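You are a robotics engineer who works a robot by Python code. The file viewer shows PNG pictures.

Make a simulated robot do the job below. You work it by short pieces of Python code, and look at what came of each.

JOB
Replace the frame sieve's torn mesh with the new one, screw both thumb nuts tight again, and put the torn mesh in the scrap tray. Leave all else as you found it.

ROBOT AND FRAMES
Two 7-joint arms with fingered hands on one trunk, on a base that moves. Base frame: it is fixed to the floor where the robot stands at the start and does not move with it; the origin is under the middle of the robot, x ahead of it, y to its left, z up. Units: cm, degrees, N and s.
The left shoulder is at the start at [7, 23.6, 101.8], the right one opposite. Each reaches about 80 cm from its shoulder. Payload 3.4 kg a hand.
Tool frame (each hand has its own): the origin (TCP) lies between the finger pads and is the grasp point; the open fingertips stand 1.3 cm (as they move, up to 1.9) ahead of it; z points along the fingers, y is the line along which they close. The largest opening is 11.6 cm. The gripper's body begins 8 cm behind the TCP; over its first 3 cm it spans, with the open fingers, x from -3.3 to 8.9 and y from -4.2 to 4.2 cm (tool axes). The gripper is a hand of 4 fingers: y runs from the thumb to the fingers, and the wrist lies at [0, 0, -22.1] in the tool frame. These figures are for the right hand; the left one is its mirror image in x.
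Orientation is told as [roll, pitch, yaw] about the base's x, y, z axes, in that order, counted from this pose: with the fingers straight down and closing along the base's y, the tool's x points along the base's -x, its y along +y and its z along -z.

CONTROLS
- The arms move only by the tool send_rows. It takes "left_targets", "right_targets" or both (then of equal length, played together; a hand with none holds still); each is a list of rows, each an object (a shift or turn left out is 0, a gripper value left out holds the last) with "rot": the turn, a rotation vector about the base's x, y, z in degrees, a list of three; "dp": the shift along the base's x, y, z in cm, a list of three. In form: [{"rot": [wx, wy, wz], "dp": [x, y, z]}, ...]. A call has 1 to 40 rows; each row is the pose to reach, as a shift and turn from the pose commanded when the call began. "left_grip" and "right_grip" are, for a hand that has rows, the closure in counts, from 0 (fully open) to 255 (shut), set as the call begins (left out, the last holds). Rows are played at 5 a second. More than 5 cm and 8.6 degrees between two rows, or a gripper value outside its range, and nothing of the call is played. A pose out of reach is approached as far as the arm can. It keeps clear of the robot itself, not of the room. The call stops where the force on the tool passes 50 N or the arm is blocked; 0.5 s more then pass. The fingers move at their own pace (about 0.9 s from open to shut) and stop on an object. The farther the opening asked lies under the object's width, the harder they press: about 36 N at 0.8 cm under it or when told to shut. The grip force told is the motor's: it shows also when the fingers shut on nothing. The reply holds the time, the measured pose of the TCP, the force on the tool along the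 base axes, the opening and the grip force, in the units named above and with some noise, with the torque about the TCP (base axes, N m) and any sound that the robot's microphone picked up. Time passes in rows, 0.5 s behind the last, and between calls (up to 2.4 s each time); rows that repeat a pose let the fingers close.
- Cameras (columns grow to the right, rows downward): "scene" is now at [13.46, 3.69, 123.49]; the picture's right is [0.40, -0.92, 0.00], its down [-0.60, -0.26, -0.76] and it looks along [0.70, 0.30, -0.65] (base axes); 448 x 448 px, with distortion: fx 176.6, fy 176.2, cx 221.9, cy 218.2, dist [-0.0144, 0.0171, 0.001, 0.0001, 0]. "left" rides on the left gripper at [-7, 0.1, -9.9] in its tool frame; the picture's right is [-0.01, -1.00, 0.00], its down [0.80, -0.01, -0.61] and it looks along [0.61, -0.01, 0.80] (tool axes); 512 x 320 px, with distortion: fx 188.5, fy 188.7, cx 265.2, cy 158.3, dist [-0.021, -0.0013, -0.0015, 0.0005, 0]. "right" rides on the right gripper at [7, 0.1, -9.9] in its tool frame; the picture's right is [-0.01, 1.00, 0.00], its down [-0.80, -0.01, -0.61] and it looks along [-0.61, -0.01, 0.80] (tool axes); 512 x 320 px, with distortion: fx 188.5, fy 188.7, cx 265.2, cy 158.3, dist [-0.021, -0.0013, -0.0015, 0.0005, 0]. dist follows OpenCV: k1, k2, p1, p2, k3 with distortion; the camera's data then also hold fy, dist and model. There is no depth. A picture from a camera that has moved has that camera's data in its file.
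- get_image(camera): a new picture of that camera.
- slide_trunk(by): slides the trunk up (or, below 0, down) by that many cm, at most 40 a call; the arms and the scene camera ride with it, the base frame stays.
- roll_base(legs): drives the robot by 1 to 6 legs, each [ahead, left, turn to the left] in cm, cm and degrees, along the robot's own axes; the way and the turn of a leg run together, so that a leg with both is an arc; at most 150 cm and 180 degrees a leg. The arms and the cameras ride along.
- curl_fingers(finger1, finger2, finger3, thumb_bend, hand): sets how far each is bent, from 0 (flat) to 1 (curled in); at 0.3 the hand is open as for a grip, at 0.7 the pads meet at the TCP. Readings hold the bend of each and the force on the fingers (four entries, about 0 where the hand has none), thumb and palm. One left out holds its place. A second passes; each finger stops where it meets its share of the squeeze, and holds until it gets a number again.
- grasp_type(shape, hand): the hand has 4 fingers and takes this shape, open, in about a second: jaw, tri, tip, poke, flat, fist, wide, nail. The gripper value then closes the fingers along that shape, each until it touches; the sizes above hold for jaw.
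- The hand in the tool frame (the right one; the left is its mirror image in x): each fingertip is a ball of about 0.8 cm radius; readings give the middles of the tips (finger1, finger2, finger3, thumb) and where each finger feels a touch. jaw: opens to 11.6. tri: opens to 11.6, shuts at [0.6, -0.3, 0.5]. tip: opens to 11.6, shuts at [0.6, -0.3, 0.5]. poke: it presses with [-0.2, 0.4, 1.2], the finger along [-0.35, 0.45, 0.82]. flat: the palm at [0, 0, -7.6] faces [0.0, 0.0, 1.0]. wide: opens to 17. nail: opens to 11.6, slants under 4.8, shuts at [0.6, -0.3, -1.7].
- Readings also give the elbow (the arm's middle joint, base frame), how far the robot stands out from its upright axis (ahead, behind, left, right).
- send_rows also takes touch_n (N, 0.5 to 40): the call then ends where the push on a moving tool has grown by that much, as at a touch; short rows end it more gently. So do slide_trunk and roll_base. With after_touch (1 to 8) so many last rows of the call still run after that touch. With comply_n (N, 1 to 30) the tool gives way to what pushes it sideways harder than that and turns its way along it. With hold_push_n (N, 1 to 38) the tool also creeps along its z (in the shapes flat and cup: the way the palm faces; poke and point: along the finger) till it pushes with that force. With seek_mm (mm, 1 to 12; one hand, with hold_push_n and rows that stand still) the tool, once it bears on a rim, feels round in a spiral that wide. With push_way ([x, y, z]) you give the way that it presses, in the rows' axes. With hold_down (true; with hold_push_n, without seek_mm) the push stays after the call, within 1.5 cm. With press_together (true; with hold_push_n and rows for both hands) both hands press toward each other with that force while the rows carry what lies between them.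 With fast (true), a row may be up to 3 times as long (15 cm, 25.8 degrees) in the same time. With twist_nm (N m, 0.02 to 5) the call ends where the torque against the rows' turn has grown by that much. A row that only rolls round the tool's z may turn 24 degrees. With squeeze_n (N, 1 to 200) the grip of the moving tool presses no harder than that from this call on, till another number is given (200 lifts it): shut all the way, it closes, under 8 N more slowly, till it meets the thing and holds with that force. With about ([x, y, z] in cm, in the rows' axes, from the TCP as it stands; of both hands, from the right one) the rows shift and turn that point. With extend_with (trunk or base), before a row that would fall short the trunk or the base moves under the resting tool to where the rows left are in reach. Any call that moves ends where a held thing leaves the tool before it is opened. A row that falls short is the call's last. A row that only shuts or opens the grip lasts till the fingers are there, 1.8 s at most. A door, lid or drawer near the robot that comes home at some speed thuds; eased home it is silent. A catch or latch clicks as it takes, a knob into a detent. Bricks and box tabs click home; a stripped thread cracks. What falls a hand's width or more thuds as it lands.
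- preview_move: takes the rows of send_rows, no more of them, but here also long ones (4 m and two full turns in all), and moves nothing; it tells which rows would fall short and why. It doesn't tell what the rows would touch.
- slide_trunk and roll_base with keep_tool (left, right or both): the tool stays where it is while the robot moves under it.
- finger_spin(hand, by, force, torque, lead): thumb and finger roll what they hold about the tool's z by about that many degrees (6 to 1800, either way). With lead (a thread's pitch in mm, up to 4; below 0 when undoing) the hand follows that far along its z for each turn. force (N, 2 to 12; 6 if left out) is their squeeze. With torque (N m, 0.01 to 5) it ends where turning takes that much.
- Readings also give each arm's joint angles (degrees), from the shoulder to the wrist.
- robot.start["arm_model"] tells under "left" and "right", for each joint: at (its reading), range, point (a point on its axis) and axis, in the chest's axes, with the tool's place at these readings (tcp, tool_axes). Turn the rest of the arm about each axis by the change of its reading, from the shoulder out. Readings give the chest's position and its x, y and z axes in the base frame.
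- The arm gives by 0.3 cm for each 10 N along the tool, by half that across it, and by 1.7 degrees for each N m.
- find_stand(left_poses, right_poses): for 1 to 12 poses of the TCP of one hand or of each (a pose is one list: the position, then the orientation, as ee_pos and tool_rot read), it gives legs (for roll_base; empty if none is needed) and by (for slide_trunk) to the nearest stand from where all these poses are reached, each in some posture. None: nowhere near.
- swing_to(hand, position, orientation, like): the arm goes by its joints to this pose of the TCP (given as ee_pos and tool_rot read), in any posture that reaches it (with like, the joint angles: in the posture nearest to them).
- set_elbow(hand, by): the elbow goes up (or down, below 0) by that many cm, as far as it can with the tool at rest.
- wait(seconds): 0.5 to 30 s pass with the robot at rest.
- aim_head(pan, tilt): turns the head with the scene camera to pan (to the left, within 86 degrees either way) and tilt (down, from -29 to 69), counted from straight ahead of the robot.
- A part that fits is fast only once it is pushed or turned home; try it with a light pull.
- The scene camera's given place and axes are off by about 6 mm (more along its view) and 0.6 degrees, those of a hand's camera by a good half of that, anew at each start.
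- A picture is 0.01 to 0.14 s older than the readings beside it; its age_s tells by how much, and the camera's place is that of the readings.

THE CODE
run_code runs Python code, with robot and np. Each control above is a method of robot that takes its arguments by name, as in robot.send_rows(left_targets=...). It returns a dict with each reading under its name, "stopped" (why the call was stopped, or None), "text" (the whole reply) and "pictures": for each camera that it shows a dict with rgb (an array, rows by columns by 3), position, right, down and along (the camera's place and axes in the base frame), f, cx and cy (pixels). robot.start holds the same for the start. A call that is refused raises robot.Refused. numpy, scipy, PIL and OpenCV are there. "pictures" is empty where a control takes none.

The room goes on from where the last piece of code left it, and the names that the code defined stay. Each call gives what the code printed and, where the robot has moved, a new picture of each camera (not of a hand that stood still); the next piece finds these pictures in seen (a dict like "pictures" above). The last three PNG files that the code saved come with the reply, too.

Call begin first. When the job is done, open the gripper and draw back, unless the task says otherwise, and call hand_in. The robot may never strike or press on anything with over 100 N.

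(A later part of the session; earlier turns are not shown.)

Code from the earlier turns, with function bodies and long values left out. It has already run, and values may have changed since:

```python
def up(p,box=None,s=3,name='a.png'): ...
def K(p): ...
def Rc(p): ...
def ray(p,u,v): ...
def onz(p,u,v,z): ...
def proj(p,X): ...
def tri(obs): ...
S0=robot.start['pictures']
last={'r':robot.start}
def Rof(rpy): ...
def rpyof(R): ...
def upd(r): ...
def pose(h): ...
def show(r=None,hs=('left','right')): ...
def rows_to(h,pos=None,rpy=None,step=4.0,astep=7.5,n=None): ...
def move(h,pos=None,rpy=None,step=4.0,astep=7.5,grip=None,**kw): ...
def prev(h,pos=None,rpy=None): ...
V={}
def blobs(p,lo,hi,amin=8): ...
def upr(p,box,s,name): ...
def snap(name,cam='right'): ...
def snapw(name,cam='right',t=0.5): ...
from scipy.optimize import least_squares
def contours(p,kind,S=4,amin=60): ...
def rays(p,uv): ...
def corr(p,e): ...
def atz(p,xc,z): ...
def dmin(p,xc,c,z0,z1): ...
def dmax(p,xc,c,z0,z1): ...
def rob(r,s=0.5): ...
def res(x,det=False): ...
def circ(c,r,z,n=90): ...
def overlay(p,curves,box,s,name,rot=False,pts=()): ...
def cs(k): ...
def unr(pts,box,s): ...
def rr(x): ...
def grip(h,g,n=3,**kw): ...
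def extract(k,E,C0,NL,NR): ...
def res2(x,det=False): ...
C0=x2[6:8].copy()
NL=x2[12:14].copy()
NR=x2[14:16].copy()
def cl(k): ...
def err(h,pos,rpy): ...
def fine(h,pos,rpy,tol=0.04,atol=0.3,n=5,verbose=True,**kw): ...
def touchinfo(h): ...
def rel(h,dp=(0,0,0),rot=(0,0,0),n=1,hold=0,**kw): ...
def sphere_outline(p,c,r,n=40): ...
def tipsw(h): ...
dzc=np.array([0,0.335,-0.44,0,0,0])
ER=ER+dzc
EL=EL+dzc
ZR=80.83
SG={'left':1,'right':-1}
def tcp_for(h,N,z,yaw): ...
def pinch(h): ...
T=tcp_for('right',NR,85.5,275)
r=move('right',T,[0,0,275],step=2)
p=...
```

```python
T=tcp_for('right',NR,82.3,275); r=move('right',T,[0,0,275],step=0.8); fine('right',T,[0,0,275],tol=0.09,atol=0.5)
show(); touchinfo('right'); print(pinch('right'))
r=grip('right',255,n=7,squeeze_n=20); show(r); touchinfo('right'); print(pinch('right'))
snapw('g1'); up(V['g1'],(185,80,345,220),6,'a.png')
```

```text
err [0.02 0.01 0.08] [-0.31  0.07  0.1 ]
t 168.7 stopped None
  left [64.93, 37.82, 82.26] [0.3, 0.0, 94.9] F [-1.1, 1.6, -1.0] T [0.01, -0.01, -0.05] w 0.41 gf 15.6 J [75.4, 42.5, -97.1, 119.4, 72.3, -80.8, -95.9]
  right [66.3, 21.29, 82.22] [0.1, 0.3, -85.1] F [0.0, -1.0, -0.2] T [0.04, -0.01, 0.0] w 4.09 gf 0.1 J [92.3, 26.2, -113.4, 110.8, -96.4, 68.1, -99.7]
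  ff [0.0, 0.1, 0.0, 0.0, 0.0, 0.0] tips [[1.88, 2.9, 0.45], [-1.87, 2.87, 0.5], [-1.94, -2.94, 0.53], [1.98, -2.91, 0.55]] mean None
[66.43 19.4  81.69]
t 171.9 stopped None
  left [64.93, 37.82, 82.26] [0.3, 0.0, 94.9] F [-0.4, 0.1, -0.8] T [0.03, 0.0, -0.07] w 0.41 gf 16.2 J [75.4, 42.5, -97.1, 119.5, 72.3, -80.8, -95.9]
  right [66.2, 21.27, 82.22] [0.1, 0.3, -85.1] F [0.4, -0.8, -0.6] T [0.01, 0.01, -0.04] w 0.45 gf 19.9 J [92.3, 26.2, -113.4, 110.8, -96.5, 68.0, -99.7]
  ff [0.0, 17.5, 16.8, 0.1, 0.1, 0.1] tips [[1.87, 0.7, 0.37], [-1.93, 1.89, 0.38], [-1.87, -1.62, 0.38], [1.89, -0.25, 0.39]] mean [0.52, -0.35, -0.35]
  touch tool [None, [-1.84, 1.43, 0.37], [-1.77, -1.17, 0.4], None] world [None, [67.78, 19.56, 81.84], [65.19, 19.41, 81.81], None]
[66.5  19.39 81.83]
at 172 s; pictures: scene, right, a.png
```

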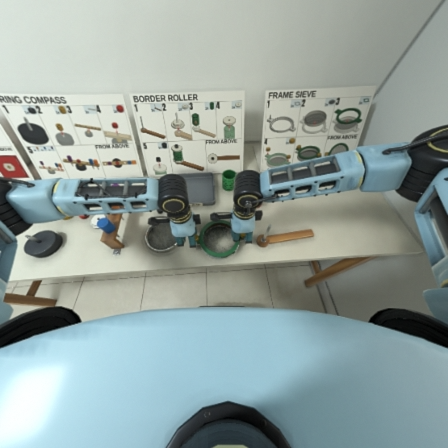

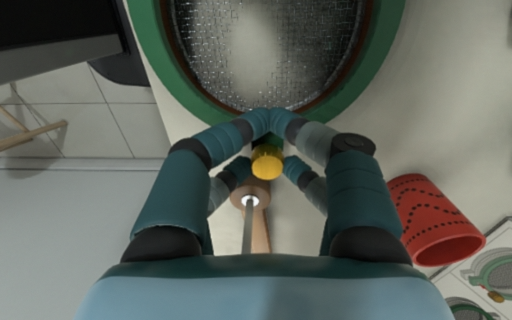

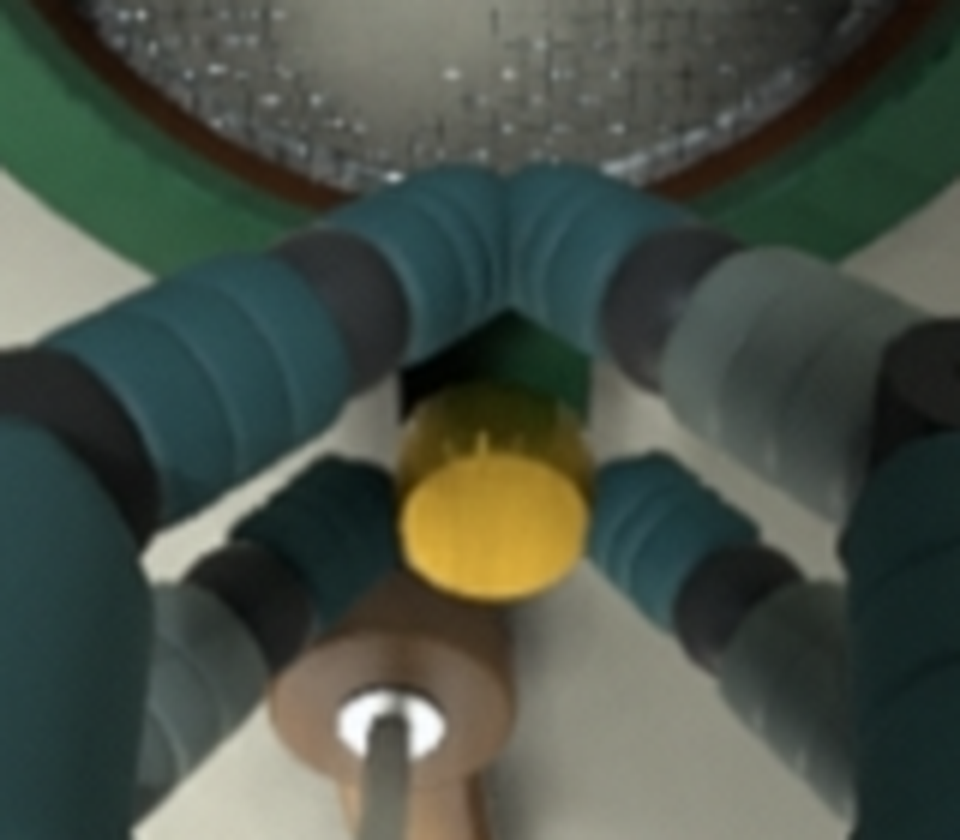

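```python
def state(h,N):
    r=last['r']; p,R=pose(h); F=np.array(r.get(h+'_mean force') or r[h+'_ft_force']); T=np.array(r[h+'_wrist_torque'])
    d=(p-np.r_[N[:2],p[2]])/100; tz=T[2]+d[0]*F[1]-d[1]*F[0]
    o='left' if h=='right' else 'right'; Fo=np.array(r.get(o+'_mean force') or r[o+'_ft_force'])
    snd=[ (k,v) for k,v in r.items() if 'sound' in k or 'hear' in k or 'micro' in k]
    print(f"t{r['clock']:.0f} yaw {r[h+'_tool_rot'][2]%360:.1f} pinch {pinch(h)} F {F} Tz {tz:.3f} ff {r[h+'_finger forces'][1:3]} Fo {Fo}",snd if snd else '', r['stopped'] or '')
    return tz
def turn(h,deg,dz=0,step=8.0,hold=2,dxy=(0,0),**kw):
    p,R=pose(h); ab=R@np.array([SG[h]*1.9,0,0.45])
    n=int(np.ceil(abs(deg)/step))
    rows=[{'dp':[dxy[0]*(i+1)/n,dxy[1]*(i+1)/n,dz*(i+1)/n],'rot':[0,0,deg*(i+1)/n]} for i in range(n)]; rows+=[rows[-1]]*hold
    return upd(robot.send_rows(**{h+'_targets':rows},about=ab.tolist(),**kw))
grip('left',255,n=3,squeeze_n=24); state('left',NL)
for i in range(8):
    turn('left',4,step=2,hold=3); state('left',NL)
print(last['r']['text'][-300:])
```

```text
t174 yaw 94.9 pinch [65.05 35.91 81.81] F [-0.62  0.58 -0.8 ] Tz -0.050 ff [21.5, 20.6] Fo [ 0.67 -1.1  -1.24]  
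t175 yaw 98.7 pinch [64.97 35.82 81.74] F [-0.68  0.6  -0.94] Tz -0.061 ff [19.9, 20.1] Fo [ 0.7  -0.97 -1.48]  
t176 yaw 103.1 pinch [65.15 35.84 81.72] F [ 0.22 -1.03  0.03] Tz -0.089 ff [20.0, 20.5] Fo [ 0.37  0.76 -1.12]  
t177 yaw 106.8 pinch [65.06 35.9  81.72] F [-0.75 -1.91 -0.57] Tz -0.116 ff [20.2, 20.6] Fo [ 0.65  1.43 -1.06]  
t178 yaw 110.7 pinch [65.19 36.01 81.72] F [-0.58 -1.18 -1.66] Tz -0.103 ff [20.3, 20.0] Fo [ 0.27  1.28 -1.35]  
t180 yaw 115.3 pinch [65.15 36.02 81.74] F [-0.2  -1.02  2.88] Tz -0.018 ff [0.1, 0.0] Fo [ 0.62 -0.55  3.45]  
t181 yaw 119.0 pinch [64.94 35.81 81.92] F [0.22 0.2  0.05] Tz 0.005 ff [0.1, 0.1] Fo [-0.5   1.63  1.08]  
t182 yaw 122.9 pinch [65.03 35.86 81.87] F [ 0.2  -1.24  0.65] Tz -0.030 ff [0.0, 0.0] Fo [-0.31  1.31  0.94]  
t184 yaw 127.0 pinch [65.05 35.79 82.05] F [ 0.49 -1.41  0.5 ] Tz -0.040 ff [0.0, 0.0] Fo [-0.4   1.54  0.9 ]  
l's z of: [110.0, -250.0]
trunk travel left (down, up): [-66.8, 27.2]
robot x, y, heading: [28.05, 26.93, -0.1]
stands out: [43.2, 26.3, 46.2, 40.0]
chest position: [28.31, 26.82, 115.97]
chest axes: [[1.0, -0.0026, -0.0026], [0.0026, 1.0, -0.0003], [0.0026, 0.0003, 1.0]]
head pan, tilt: [0.0, 58.0]
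at 184 s; pictures: scene, right, left
```

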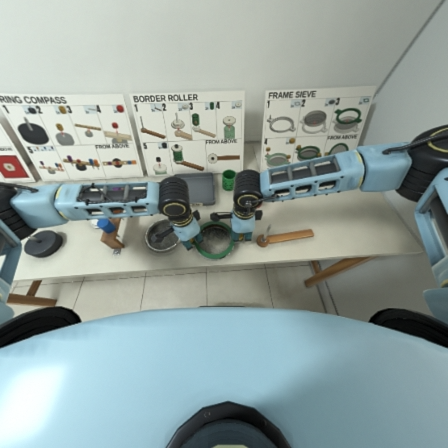

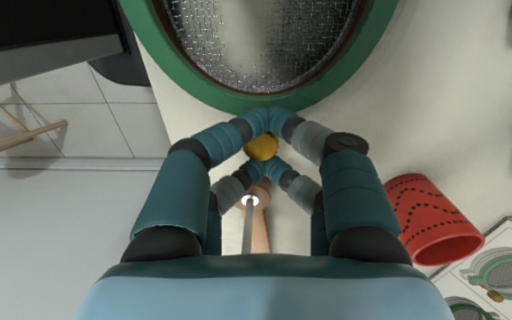

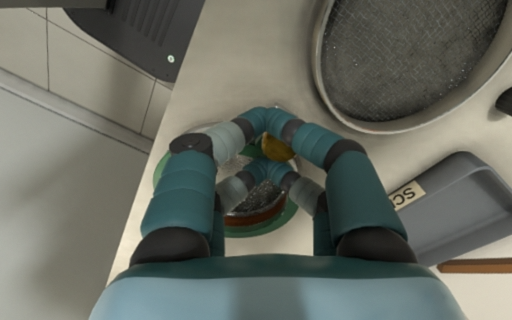

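```python
def both(dl=(0,0,0),dr=(0,0,0),n=1,hold=0,**kw):
    L=[{'dp':(np.array(dl,float)*(i+1)/n).tolist()} for i in range(n)];Rr=[{'dp':(np.array(dr,float)*(i+1)/n).tolist()} for i in range(n)]
    r=upd(robot.send_rows(left_targets=L+[L[-1]]*hold,right_targets=Rr+[Rr[-1]]*hold,**kw))
    if r['stopped']: print('STOP',r['stopped'])
    return r
both(n=5,left_grip=150,right_grip=150)
both((0,0,4),(0,0,4),n=4); show()
r=move('left',[65,38,88],[0,0,95],grip=60); r=move('right',[66.3,22.5,88],[0,0,275],grip=60)
snapw('h0','left'); snap('h1','right')
def fit_sieve(views,C,ang,verbose=True,nuts='LR',nz=(81.3,82.1)):
    # views: list of (key,E)
    q=np.r_[C,ang]
    def geo(q):
        a=np.radians(q[2]); ax=np.array([-np.sin(a),np.cos(a)]); return q[:2],q[:2]+8.345*ax,q[:2]-8.345*ax
    G={k:(np.vstack(contours(V[k],'green'))[::4],(lambda c:np.vstack(c)[::3] if c else np.zeros((0,2)))(contours(V[k],'yellow'))) for k,E in views}
    for gate in (1.2,0.6,0.3,0.2):
        c,L,R_=geo(q); sel=[]
        for k,E in views:
            p=corr(V[k],E); g,y=G[k]; xc=rays(p,g); P=atz(p,xc,80.7)-c; ax=(L-c)/8.345
            ear=np.abs(P@np.array([ax[1],-ax[0]]))<2.2
            do=dmin(p,xc,c,80.48,80.78)-6.88; di=dmax(p,xc,c,80.48,80.78)-5.62
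            sel+=[(p,'o',xc[(np.abs(do)<min(gate,0.6))&~ear]),(p,'i',xc[np.abs(di)<min(gate,0.6)])]
            if len(y):
                yc=rays(p,y)
                for nme,N in (('L',L),('R',R_)):
                    if nme in nuts: sel.append((p,nme,yc[np.abs(dmin(p,yc,N,*nz)-1.22)<gate]))
        def f(q):
            c,L,R_=geo(q); o=[[(q[2]-ang)*1e-3]]
            for p,t,xc in sel:
                if not len(xc): continue
                o.append({'o':lambda:dmin(p,xc,c,80.48,80.78)-6.88,'i':lambda:dmax(p,xc,c,80.48,80.78)-5.62,'L':lambda:dmin(p,xc,L,*nz)-1.22,'R':lambda:dmin(p,xc,R_,*nz)-1.22}[t]())
            return np.concatenate(o)
        s=least_squares(f,q,loss='soft_l1',f_scale=0.05); q=s.x
    if verbose: print('fit',q,'n',len(s.fun),'mad',np.median(np.abs(s.fun)).round(3),'L',geo(q)[1],'R',geo(q)[2])
    return q,geo(q)
for vs in ([('h0',EL)],[('h1',ER)],[('h0',EL),('h1',ER)]):
    q,(C1,NL1,NR1)=fit_sieve(vs,C0+[0.3,1.5],4.8)
cv=[circ(NL1,1.28,82.3,30),circ(NR1,1.28,82.3,30),circ(C1,6.93,ZR),circ(C1,5.57,ZR)]
overlay(cl('h0'),cv,(165,60,365,240),5,'a.png');overlay(cs('h1'),cv,(165,0,365,180),5,'b.png')
```

```text
t 186.7 stopped None
  left [63.82, 37.35, 86.26] [0.3, 0.3, 127.1] F [-0.1, -0.7, 0.0] T [-0.01, 0.0, -0.02] w 4.7 gf 0.0 J [76.9, 43.5, -91.4, 124.3, 76.3, -86.4, -61.5]
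  right [66.3, 21.19, 86.22] [0.1, 0.3, -85.1] F [-0.6, 0.4, -0.5] T [-0.03, -0.02, 0.0] w 4.77 gf 0.0 J [96.3, 27.9, -109.8, 113.3, -91.7, 72.0, -100.5]
fit [65.27 29.78  2.84] n 528 mad 0.05 L [64.86 38.11] R [65.69 21.45]
fit [66.6  29.52 -6.92] n 226 mad 0.061 L [67.6  37.81] R [65.59 21.24]
fit [65.22 29.72  2.56] n 1092 mad 0.047 L [64.85 38.06] R [65.6  21.38]
at 189 s; pictures: scene, right, left, a.png, b.png
```

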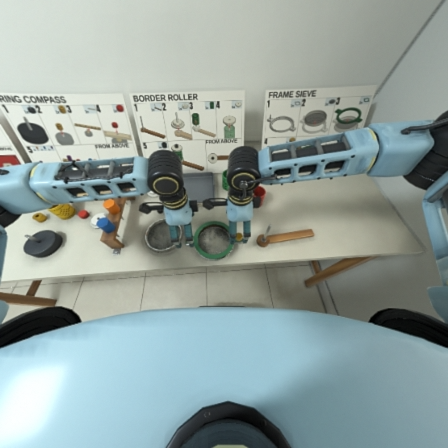

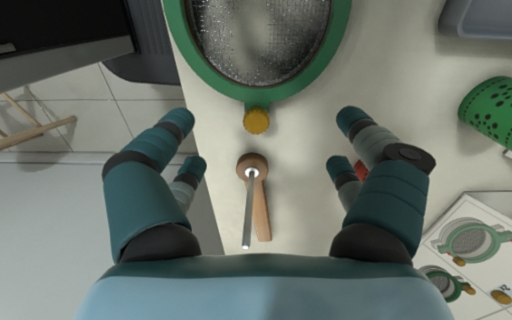

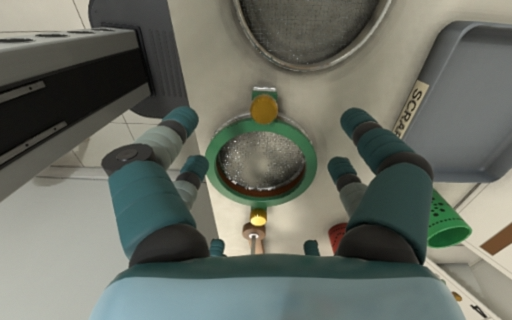

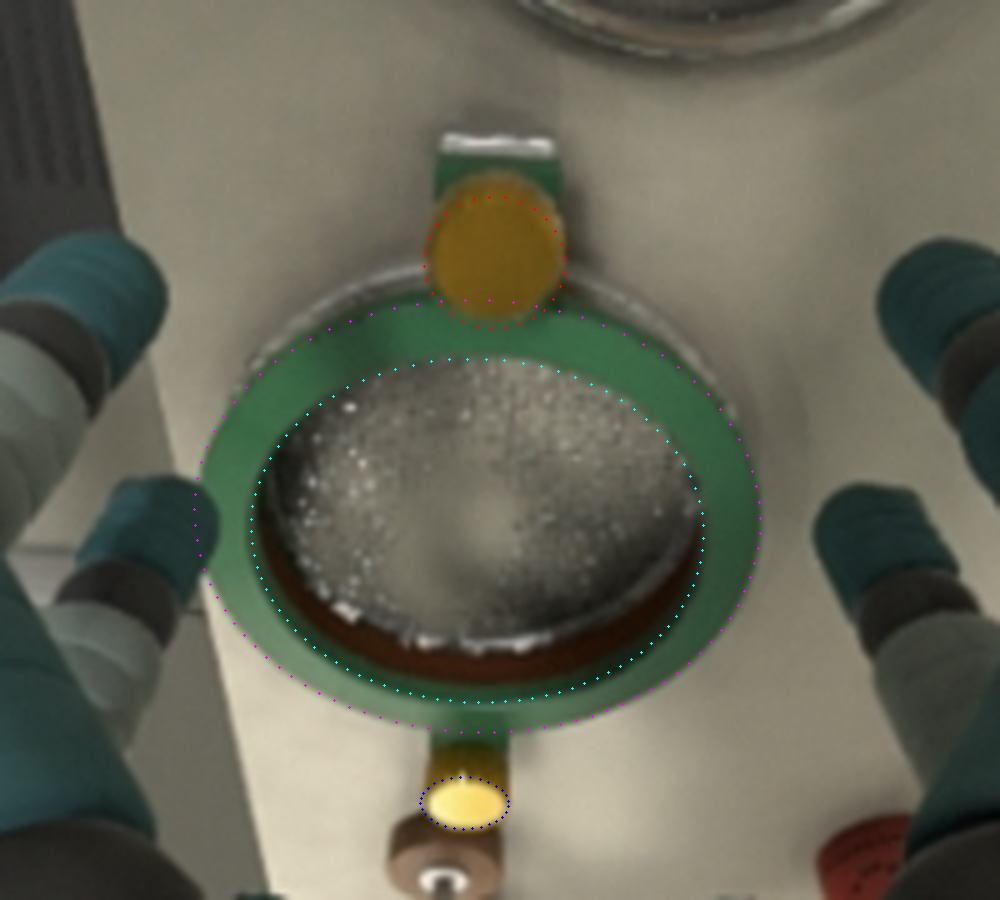

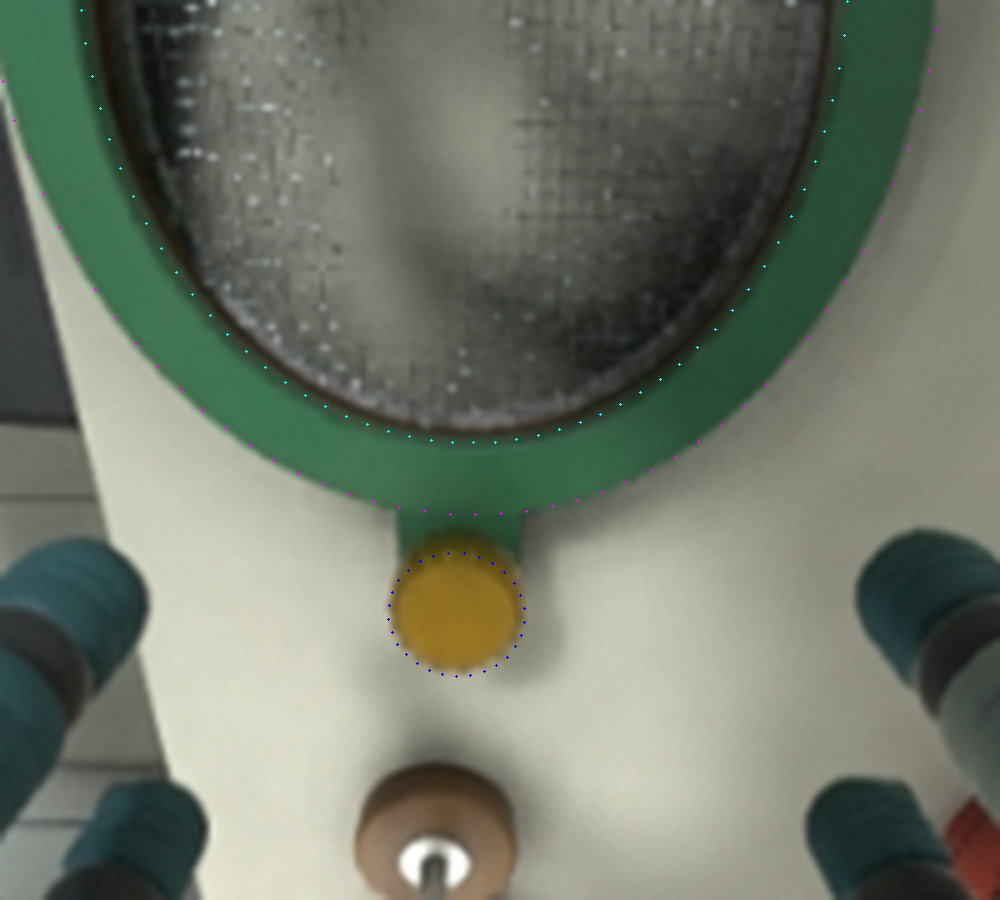

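```python
C,NL,NR,ANG=C1,NL1,NR1,q[2]
AX=(NL-NR)/np.linalg.norm(NL-NR)
r=move('right',[66,22,94],[0,0,275],grip=255,squeeze_n=20)
r=move('right',[66,23,94],[0,0,185]); r=move('right',[65.4,25.4,92],[0,0,93]); show(r)
Pb=C-6.1*AX   # pair 1 on band
T=np.r_[Pb+1.9*AX,83.5]; r=move('right',T,[0,0,93],step=2); show(r)
snapw('h2'); p=cs('h2'); cv=[circ(NL,1.28,82.3,30),circ(NR,1.28,82.3,30),circ(C,6.93,ZR),circ(C,5.57,ZR)]
overlay(p,cv,(165,30,365,210),5,'a.png')
```

```text
t 196.5 stopped None
  left [65.12, 37.94, 88.05] [0.4, -0.1, 95.0] F [0.1, -0.3, 1.4] T [0.0, -0.01, -0.03] w 8.95 gf 0.0 J [79.7, 43.9, -90.8, 122.7, 79.6, -87.5, -95.6]
  right [65.37, 25.34, 91.95] [0.2, 0.5, 92.9] F [0.3, -0.7, 1.0] T [-0.02, 0.03, 0.02] w 0.01 gf 19.7 J [110.4, 18.0, -112.2, 110.9, -76.4, 69.7, 83.5]
t 198.0 stopped None
  left [65.12, 37.93, 88.06] [0.4, -0.1, 95.0] F [0.4, 0.6, -0.7] T [0.02, 0.03, -0.03] w 8.95 gf 0.0 J [79.8, 43.9, -90.7, 122.8, 79.7, -87.6, -95.6]
  right [65.48, 25.34, 83.34] [-0.1, 0.1, 92.9] F [-0.7, -0.5, 0.1] T [0.01, 0.0, 0.01] w 0.01 gf 19.4 J [102.4, 13.9, -120.3, 107.6, -86.3, 60.7, 86.5]
at 198 s; pictures: scene, right, a.png
```

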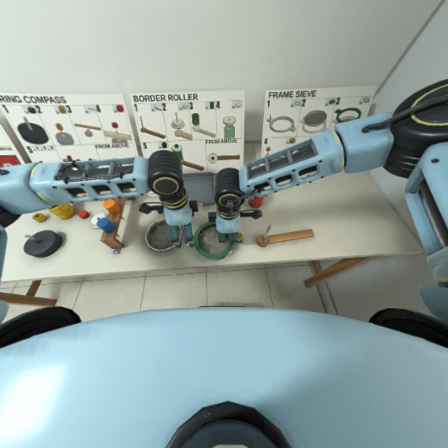

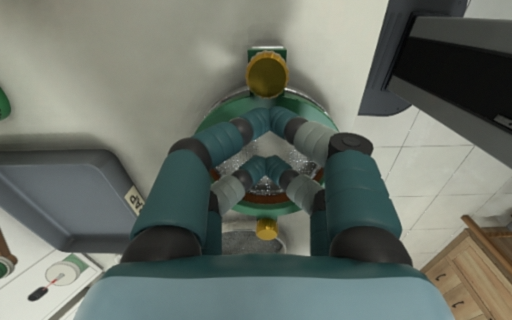

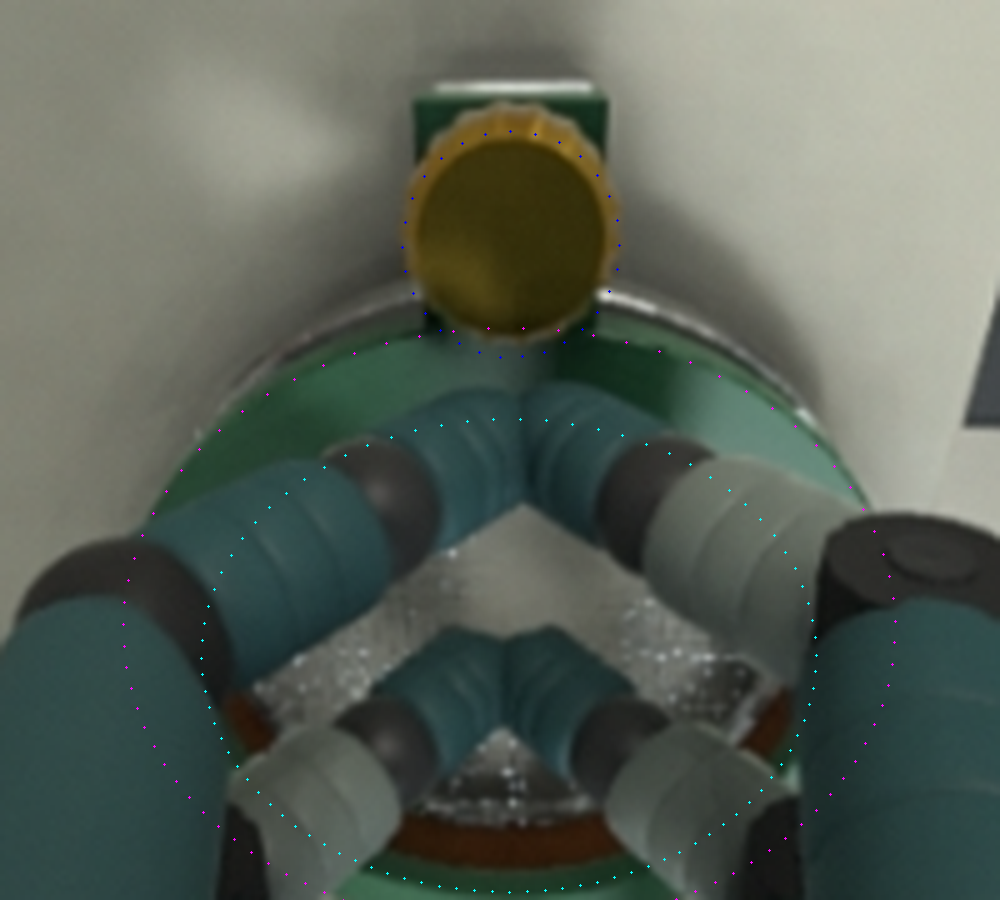

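```python
r=move('right',[*T[:2],82.3],[0,0,93],step=0.6)
r=upd(robot.send_rows(right_targets=[{'dp':[0,0,0]}]*12,hold_push_n=18,hold_down=True)); show(r); touchinfo('right'); print(r['text'][-300:])
T=tcp_for('left',NL,85,60); r=move('left',T,[0,0,60],grip=165); 
T=tcp_for('left',NL,82.3,60); r=move('left',T,[0,0,60],step=0.8); fine('left',T,[0,0,60],tol=0.08,atol=0.5)
show(); print(pinch('left')); snapw('h3','left'); touchinfo('left')
p=cl('h3'); overlay(p,[circ(NL,1.28,82.3,30),circ(NL,1.28,ZR,30),circ(C,6.93,ZR),circ(C,5.57,ZR)],(185,90,345,220),7,'a.png')
```

```text
t 200.6 stopped stopped in row 4 (right hand): the force on the tool passed its limit at 88 N (the readings are from after the stop); the commanded pose is now the measured one
  left [65.13, 37.93, 88.06] [0.3, 0.0, 95.1] F [0.1, -0.4, 0.8] T [0.0, 0.01, -0.03] w 8.95 gf 0.0 J [79.8, 43.9, -90.7, 122.8, 79.8, -87.6, -95.5]
  right [65.44, 25.74, 81.85] [-0.1, 0.0, 92.8] F [0.0, -0.1, -0.1] T [-0.01, 0.01, 0.01] w 0.01 gf 0.0 J [100.4, 12.7, -121.2, 106.0, -87.7, 59.5, 86.9]
  ff [0.1, 0.0, 0.0, 0.0, 0.0, 0.1] tips [[1.96, 0.83, 0.52], [-1.92, 0.84, 0.46], [-1.92, 0.21, 0.02], [1.83, 0.11, 0.13]] mean [1.75, -0.61, 9.15]
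: [[1.0, -0.0027, -0.0029], [0.0027, 1.0, -0.0006], [0.0029, 0.0006, 1.0]]
head pan, tilt: [0.0, 58.0]
stops so far: 1, the hardest at 88 N
stopped in row 4 (right hand): the force on the tool passed its limit at 88 N (the readings are from after the stop); the commanded pose is now the measured one
  err [-0.11  0.04  0.  ] [ 0.04 -0.14  0.4 ]
  err [ 0.07  0.03 -0.08] [ 0.21 -0.24 -0.2 ]
  err [-0.09 -0.17  0.07] [-0.3   0.29 -0.2 ]
  err [-0.01  0.1   0.06] [ 0.12 -0.19  0.3 ]
  err [ 0.03  0.03 -0.02] [-0.31  0.06 -0.2 ]
t 205.5 stopped None
  left [65.77, 39.67, 82.32] [0.1, -0.3, 60.2] F [0.1, -0.4, 0.3] T [0.0, -0.02, -0.01] w 3.94 gf 0.0 J [75.3, 45.5, -96.2, 119.6, 72.2, -81.0, -133.5]
  right [65.6, 25.76, 82.09] [0.0, 0.1, 92.8] F [0.5, 0.6, 0.8] T [-0.03, 0.03, 0.0] w 0.04 gf 0.1 J [100.6, 12.7, -121.1, 105.9, -87.4, 59.8, 86.7]
[64.86 38.   81.79]
  ff [0.0, 0.1, 0.0, 0.0, 0.0, 0.0] tips [[-1.9, 2.79, 0.53], [1.81, 2.79, 0.49], [1.89, -2.87, 0.55], [-1.92, -2.93, 0.48]] mean [-0.14, -0.06, -0.53]
at 206 s; hardest force stop 88 N; pictures: scene, right, left, a.png
```

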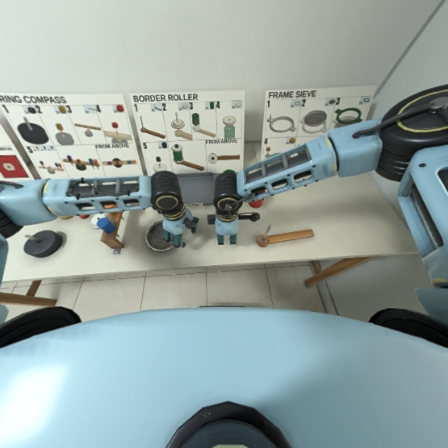

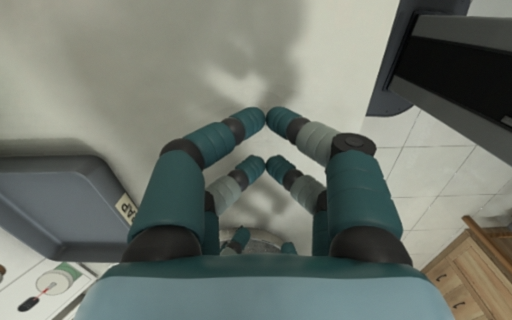

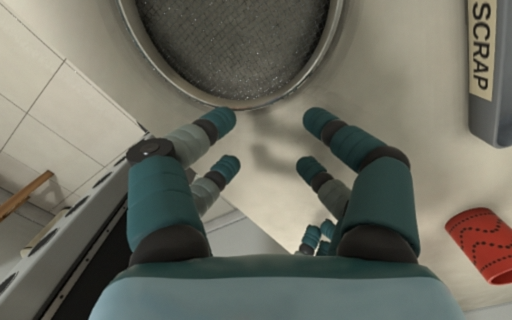

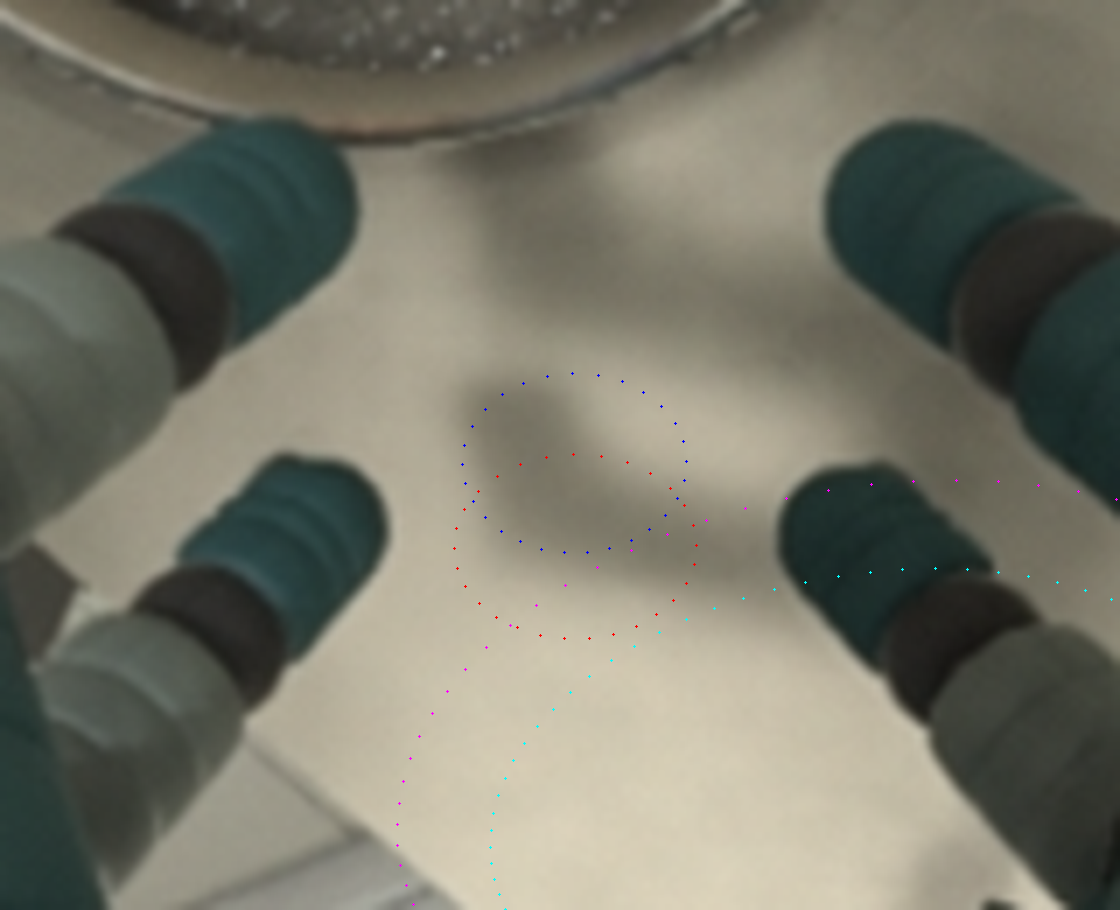

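```python
r=both((0,0,12),(0,0,12),n=4)
print(r['text'][-500:])
r=move('left',[62,52,98],[0,0,60],grip=0); r=move('right',[64,8,100],[0,0,93],grip=0)
up(robot.get_image(camera='scene')['pictures']['scene'],(0,60,448,330),3,'a.png')
```

```text
110.2, -74.4, 71.8, 82.5]
right_elbow: [60.14, -2.79, 124.87]
left joints allow a turn about the tool's z of: [30.0, -300.0]
right joints allow a turn about the tool's z of: [130.0, -250.0]
trunk travel left (down, up): [-66.7, 27.3]
robot x, y, heading: [28.05, 26.93, -0.1]
stands out: [44.5, 26.3, 48.3, 35.9]
chest position: [28.5, 26.84, 116.09]
chest axes: [[1.0, -0.0026, -0.0031], [0.0026, 1.0, -0.0007], [0.0031, 0.0007, 1.0]]
head pan, tilt: [0.0, 58.0]
stops so far: 1, the hardest at 88 N
at 211 s; pictures: scene, right, left, a.png
```

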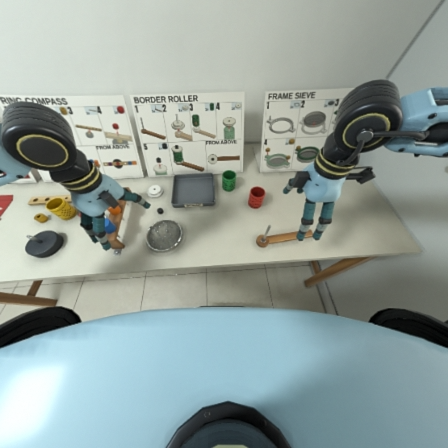

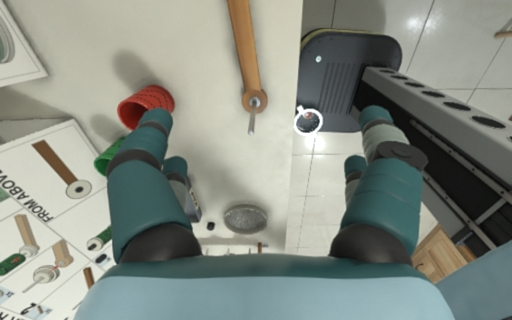

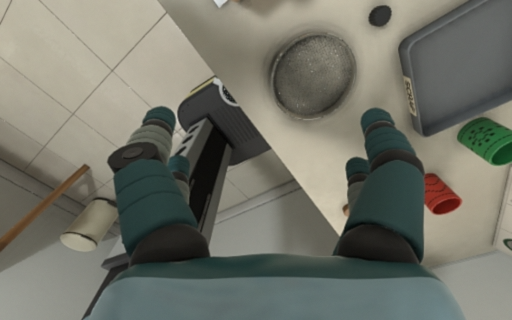

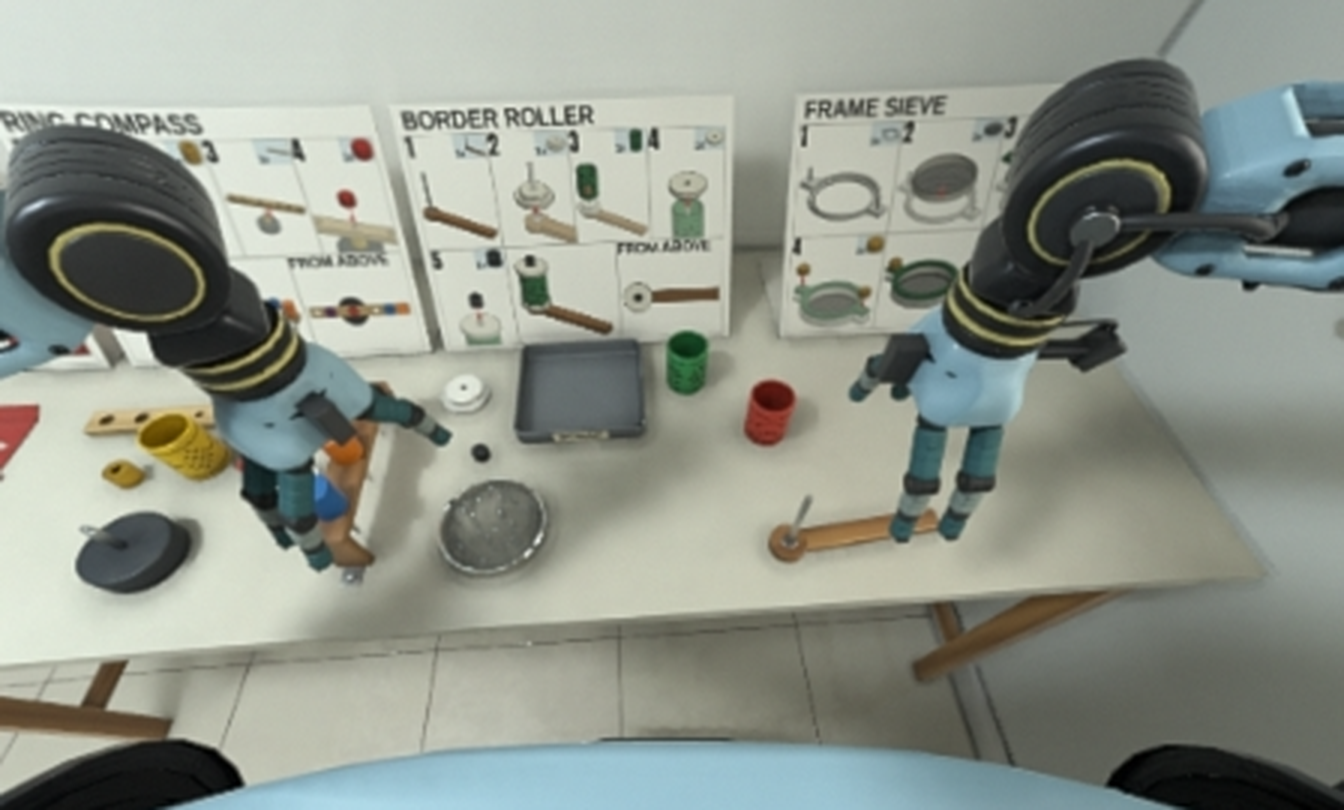

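```python
snapw('k0'); snap('k1','left')
up(V['k0'],(270,10,420,160),8,'a.png'); up(V['k1'],(165,60,285,180),8,'b.png')
print(tri([(cs('k0'),308,121),(cl('k1'),231,90)]))
print(last['r']['text'][-200:])
```

```text
(array([40.39, 41.67, 26.96]), [0.85, 0.85])
, 56.1, 52.4]
chest position: [28.26, 26.82, 116.54]
chest axes: [[1.0, -0.0027, -0.002], [0.0027, 1.0, -0.0002], [0.002, 0.0002, 1.0]]
head pan, tilt: [0.0, 58.0]
stops so far: 1, the hardest at 88 N
at 211 s; pictures: scene, a.png, b.png
```

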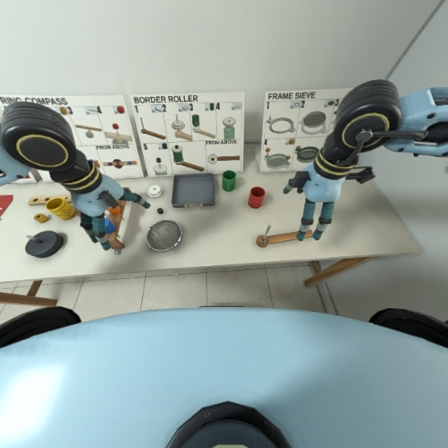

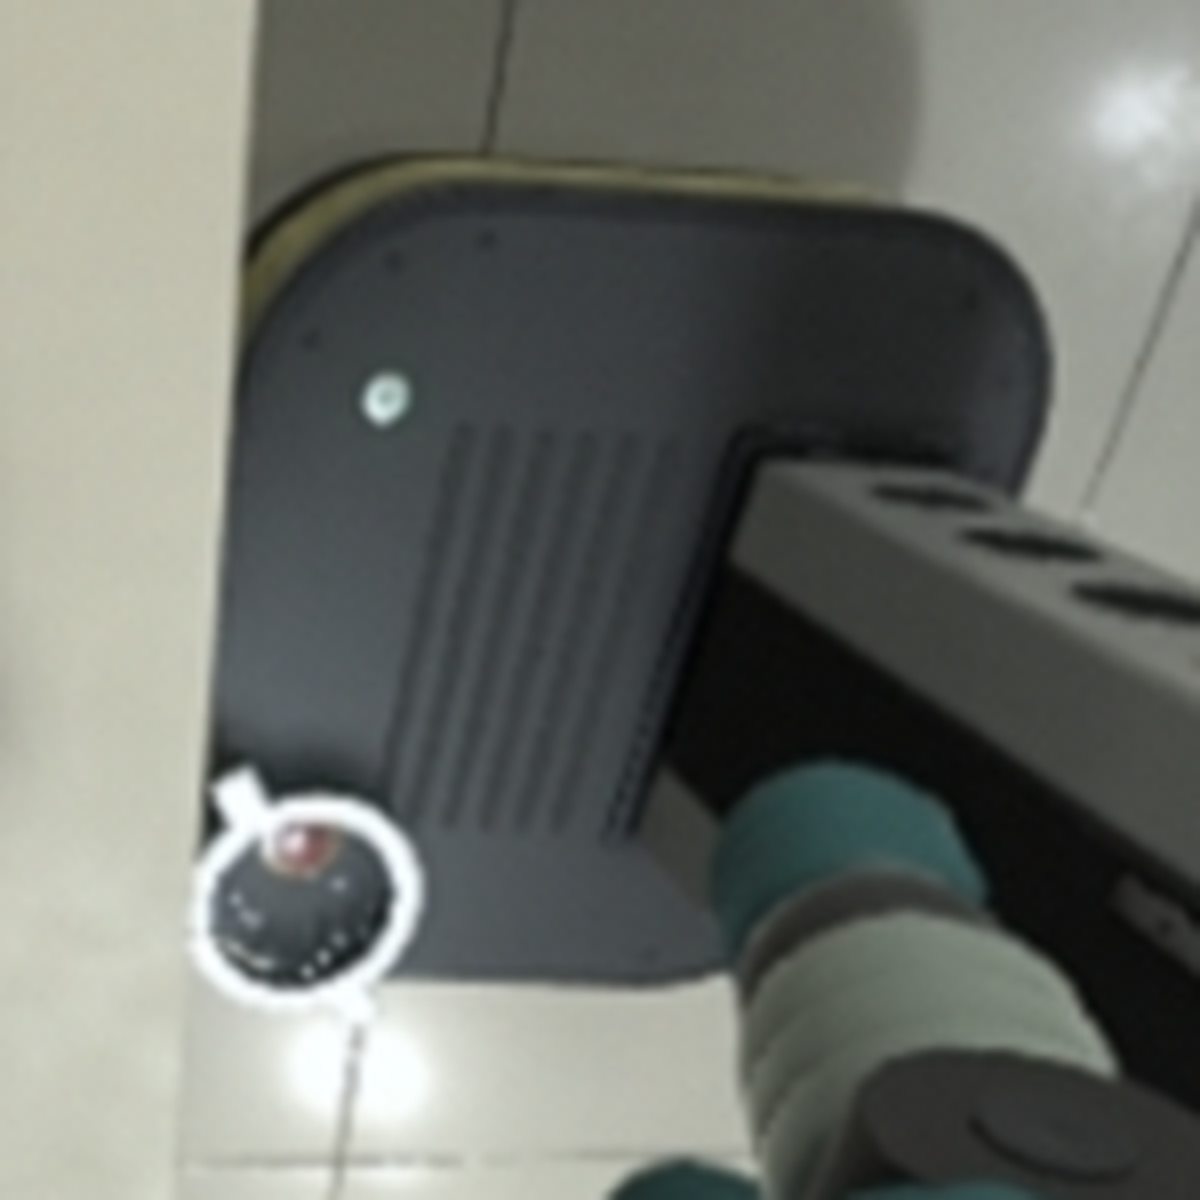

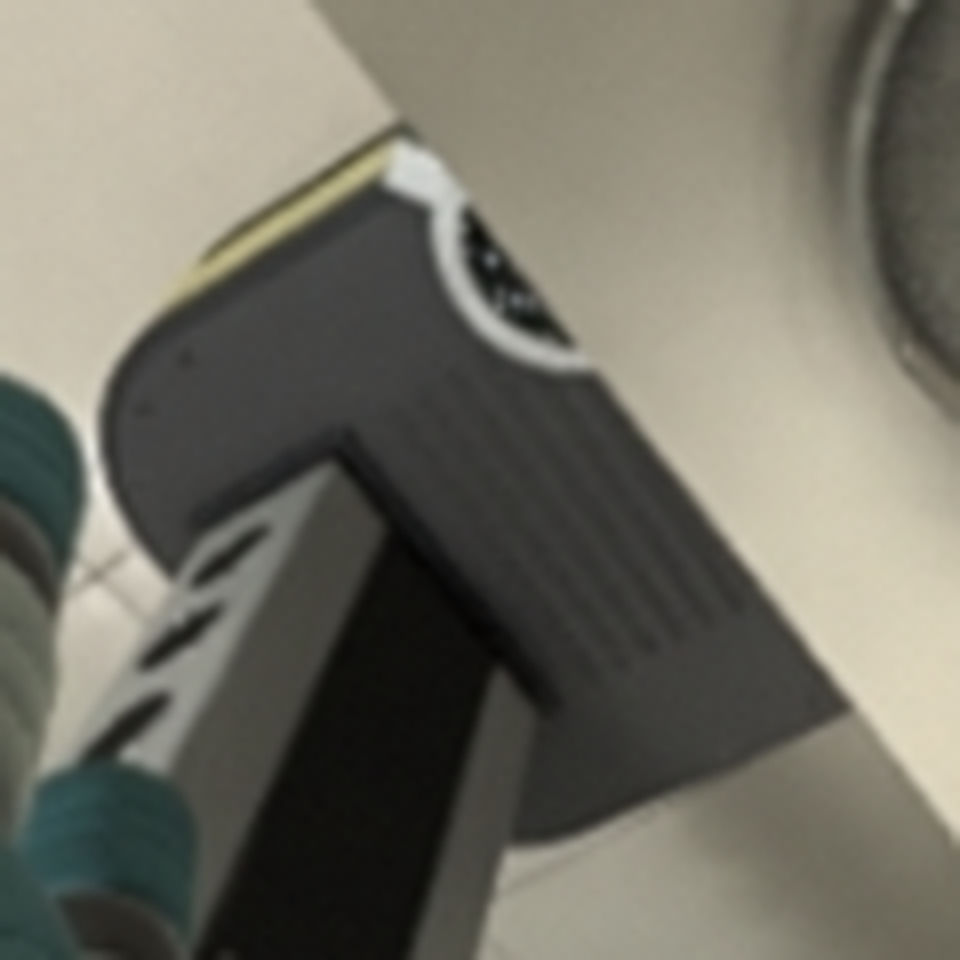

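```python
p=S0['left']
for n,uv in [('bin',(290,228)),('stool',(249,212)),('cabinet',(110,228)),('wall',(200,237))]: print(n,onz(p,*uv,0))
prev('left',[56,50,92],[0,0,0])
r=move('left',[58,52,98],[0,0,30]); show(r,['left']); snapw('k2','left')
r=move('left',[50,58,92],[0,0,40]); show(r,['left']); snapw('k3','left')
uv=proj(cl('k3'),[40.4,41.7,26])[0]; print(uv); u,v=int(uv[0]),int(uv[1])
up(V['k3'],(u-50,v-40,u+50,v+40),11,'a.png')
```

```text
bin [-123.73    6.47    0.  ]
stool [-99.14  45.02   0.  ]
cabinet [-128.2   184.48    0.  ]
wall [-141.57   97.15    0.  ]
left hand would fall short: row 5, 6, 7, 8, 9 (row 5: joint 4, 7 at its end (1 is at the shoulder); short by 0.9 cm and 7.0 degrees; the last pose is in reach with the trunk moved by 10.0 cm; with extend_with the robot looks for a place from which the rows are in reach)
left fingertips at the last pose, as now bent (base frame): [[57.7, 56.8, 91.5], [53.9, 56.8, 91.4], [53.9, 43.6, 91.4], [57.7, 43.6, 91.4]]
t 212.7 stopped None
  left [58.69, 52.1, 97.98] [-0.2, 0.0, 35.9] F [0.1, 0.7, 0.0] T [-0.01, 0.03, 0.0] w 11.59 gf 0.1 J [70.1, 82.1, -59.0, 143.5, 97.4, -98.6, -172.8]
t 216.2 stopped None
  left [58.34, 52.37, 97.7] [-0.1, 0.2, 36.2] F [-0.7, 0.9, 1.4] T [0.01, -0.09, 0.01] w 11.59 gf 0.0 J [70.2, 82.7, -58.2, 143.9, 98.4, -99.0, -172.4]
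[260.29  92.94]
at 217 s; pictures: scene, left, a.png
```

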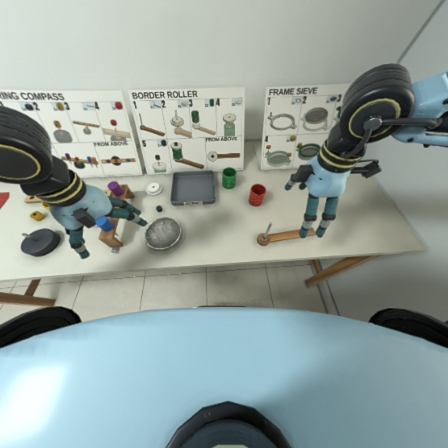

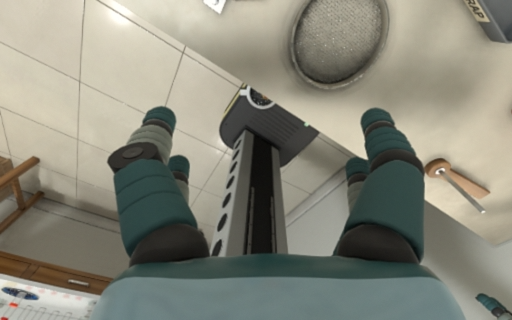

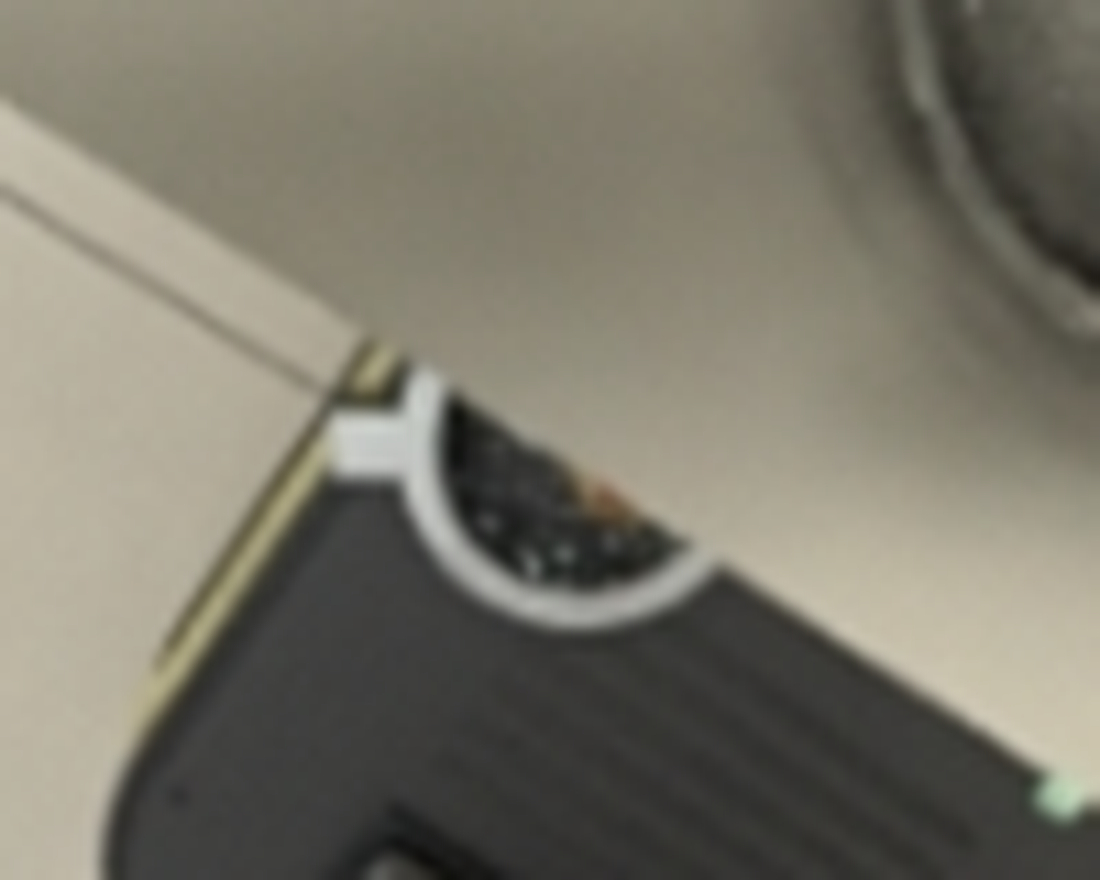

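```python
r=upd(robot.roll_base(legs=[[-8,0,0]],touch_n=20)); print(r['clock'],r['robot x, y, heading'],r['stopped'],[ (k,v) for k,v in r.items() if 'sound' in k or 'hear' in k])
snapw('k4','left'); snap('k5')
up(V['k4'],(210,60,330,160),9,'a.png'); up(V['k5'],(250,20,400,160),7,'b.png')
```

```text
218.8 [20.34, 26.89, -0.2] None []
at 219 s; pictures: scene, right, left, a.png, b.png
```

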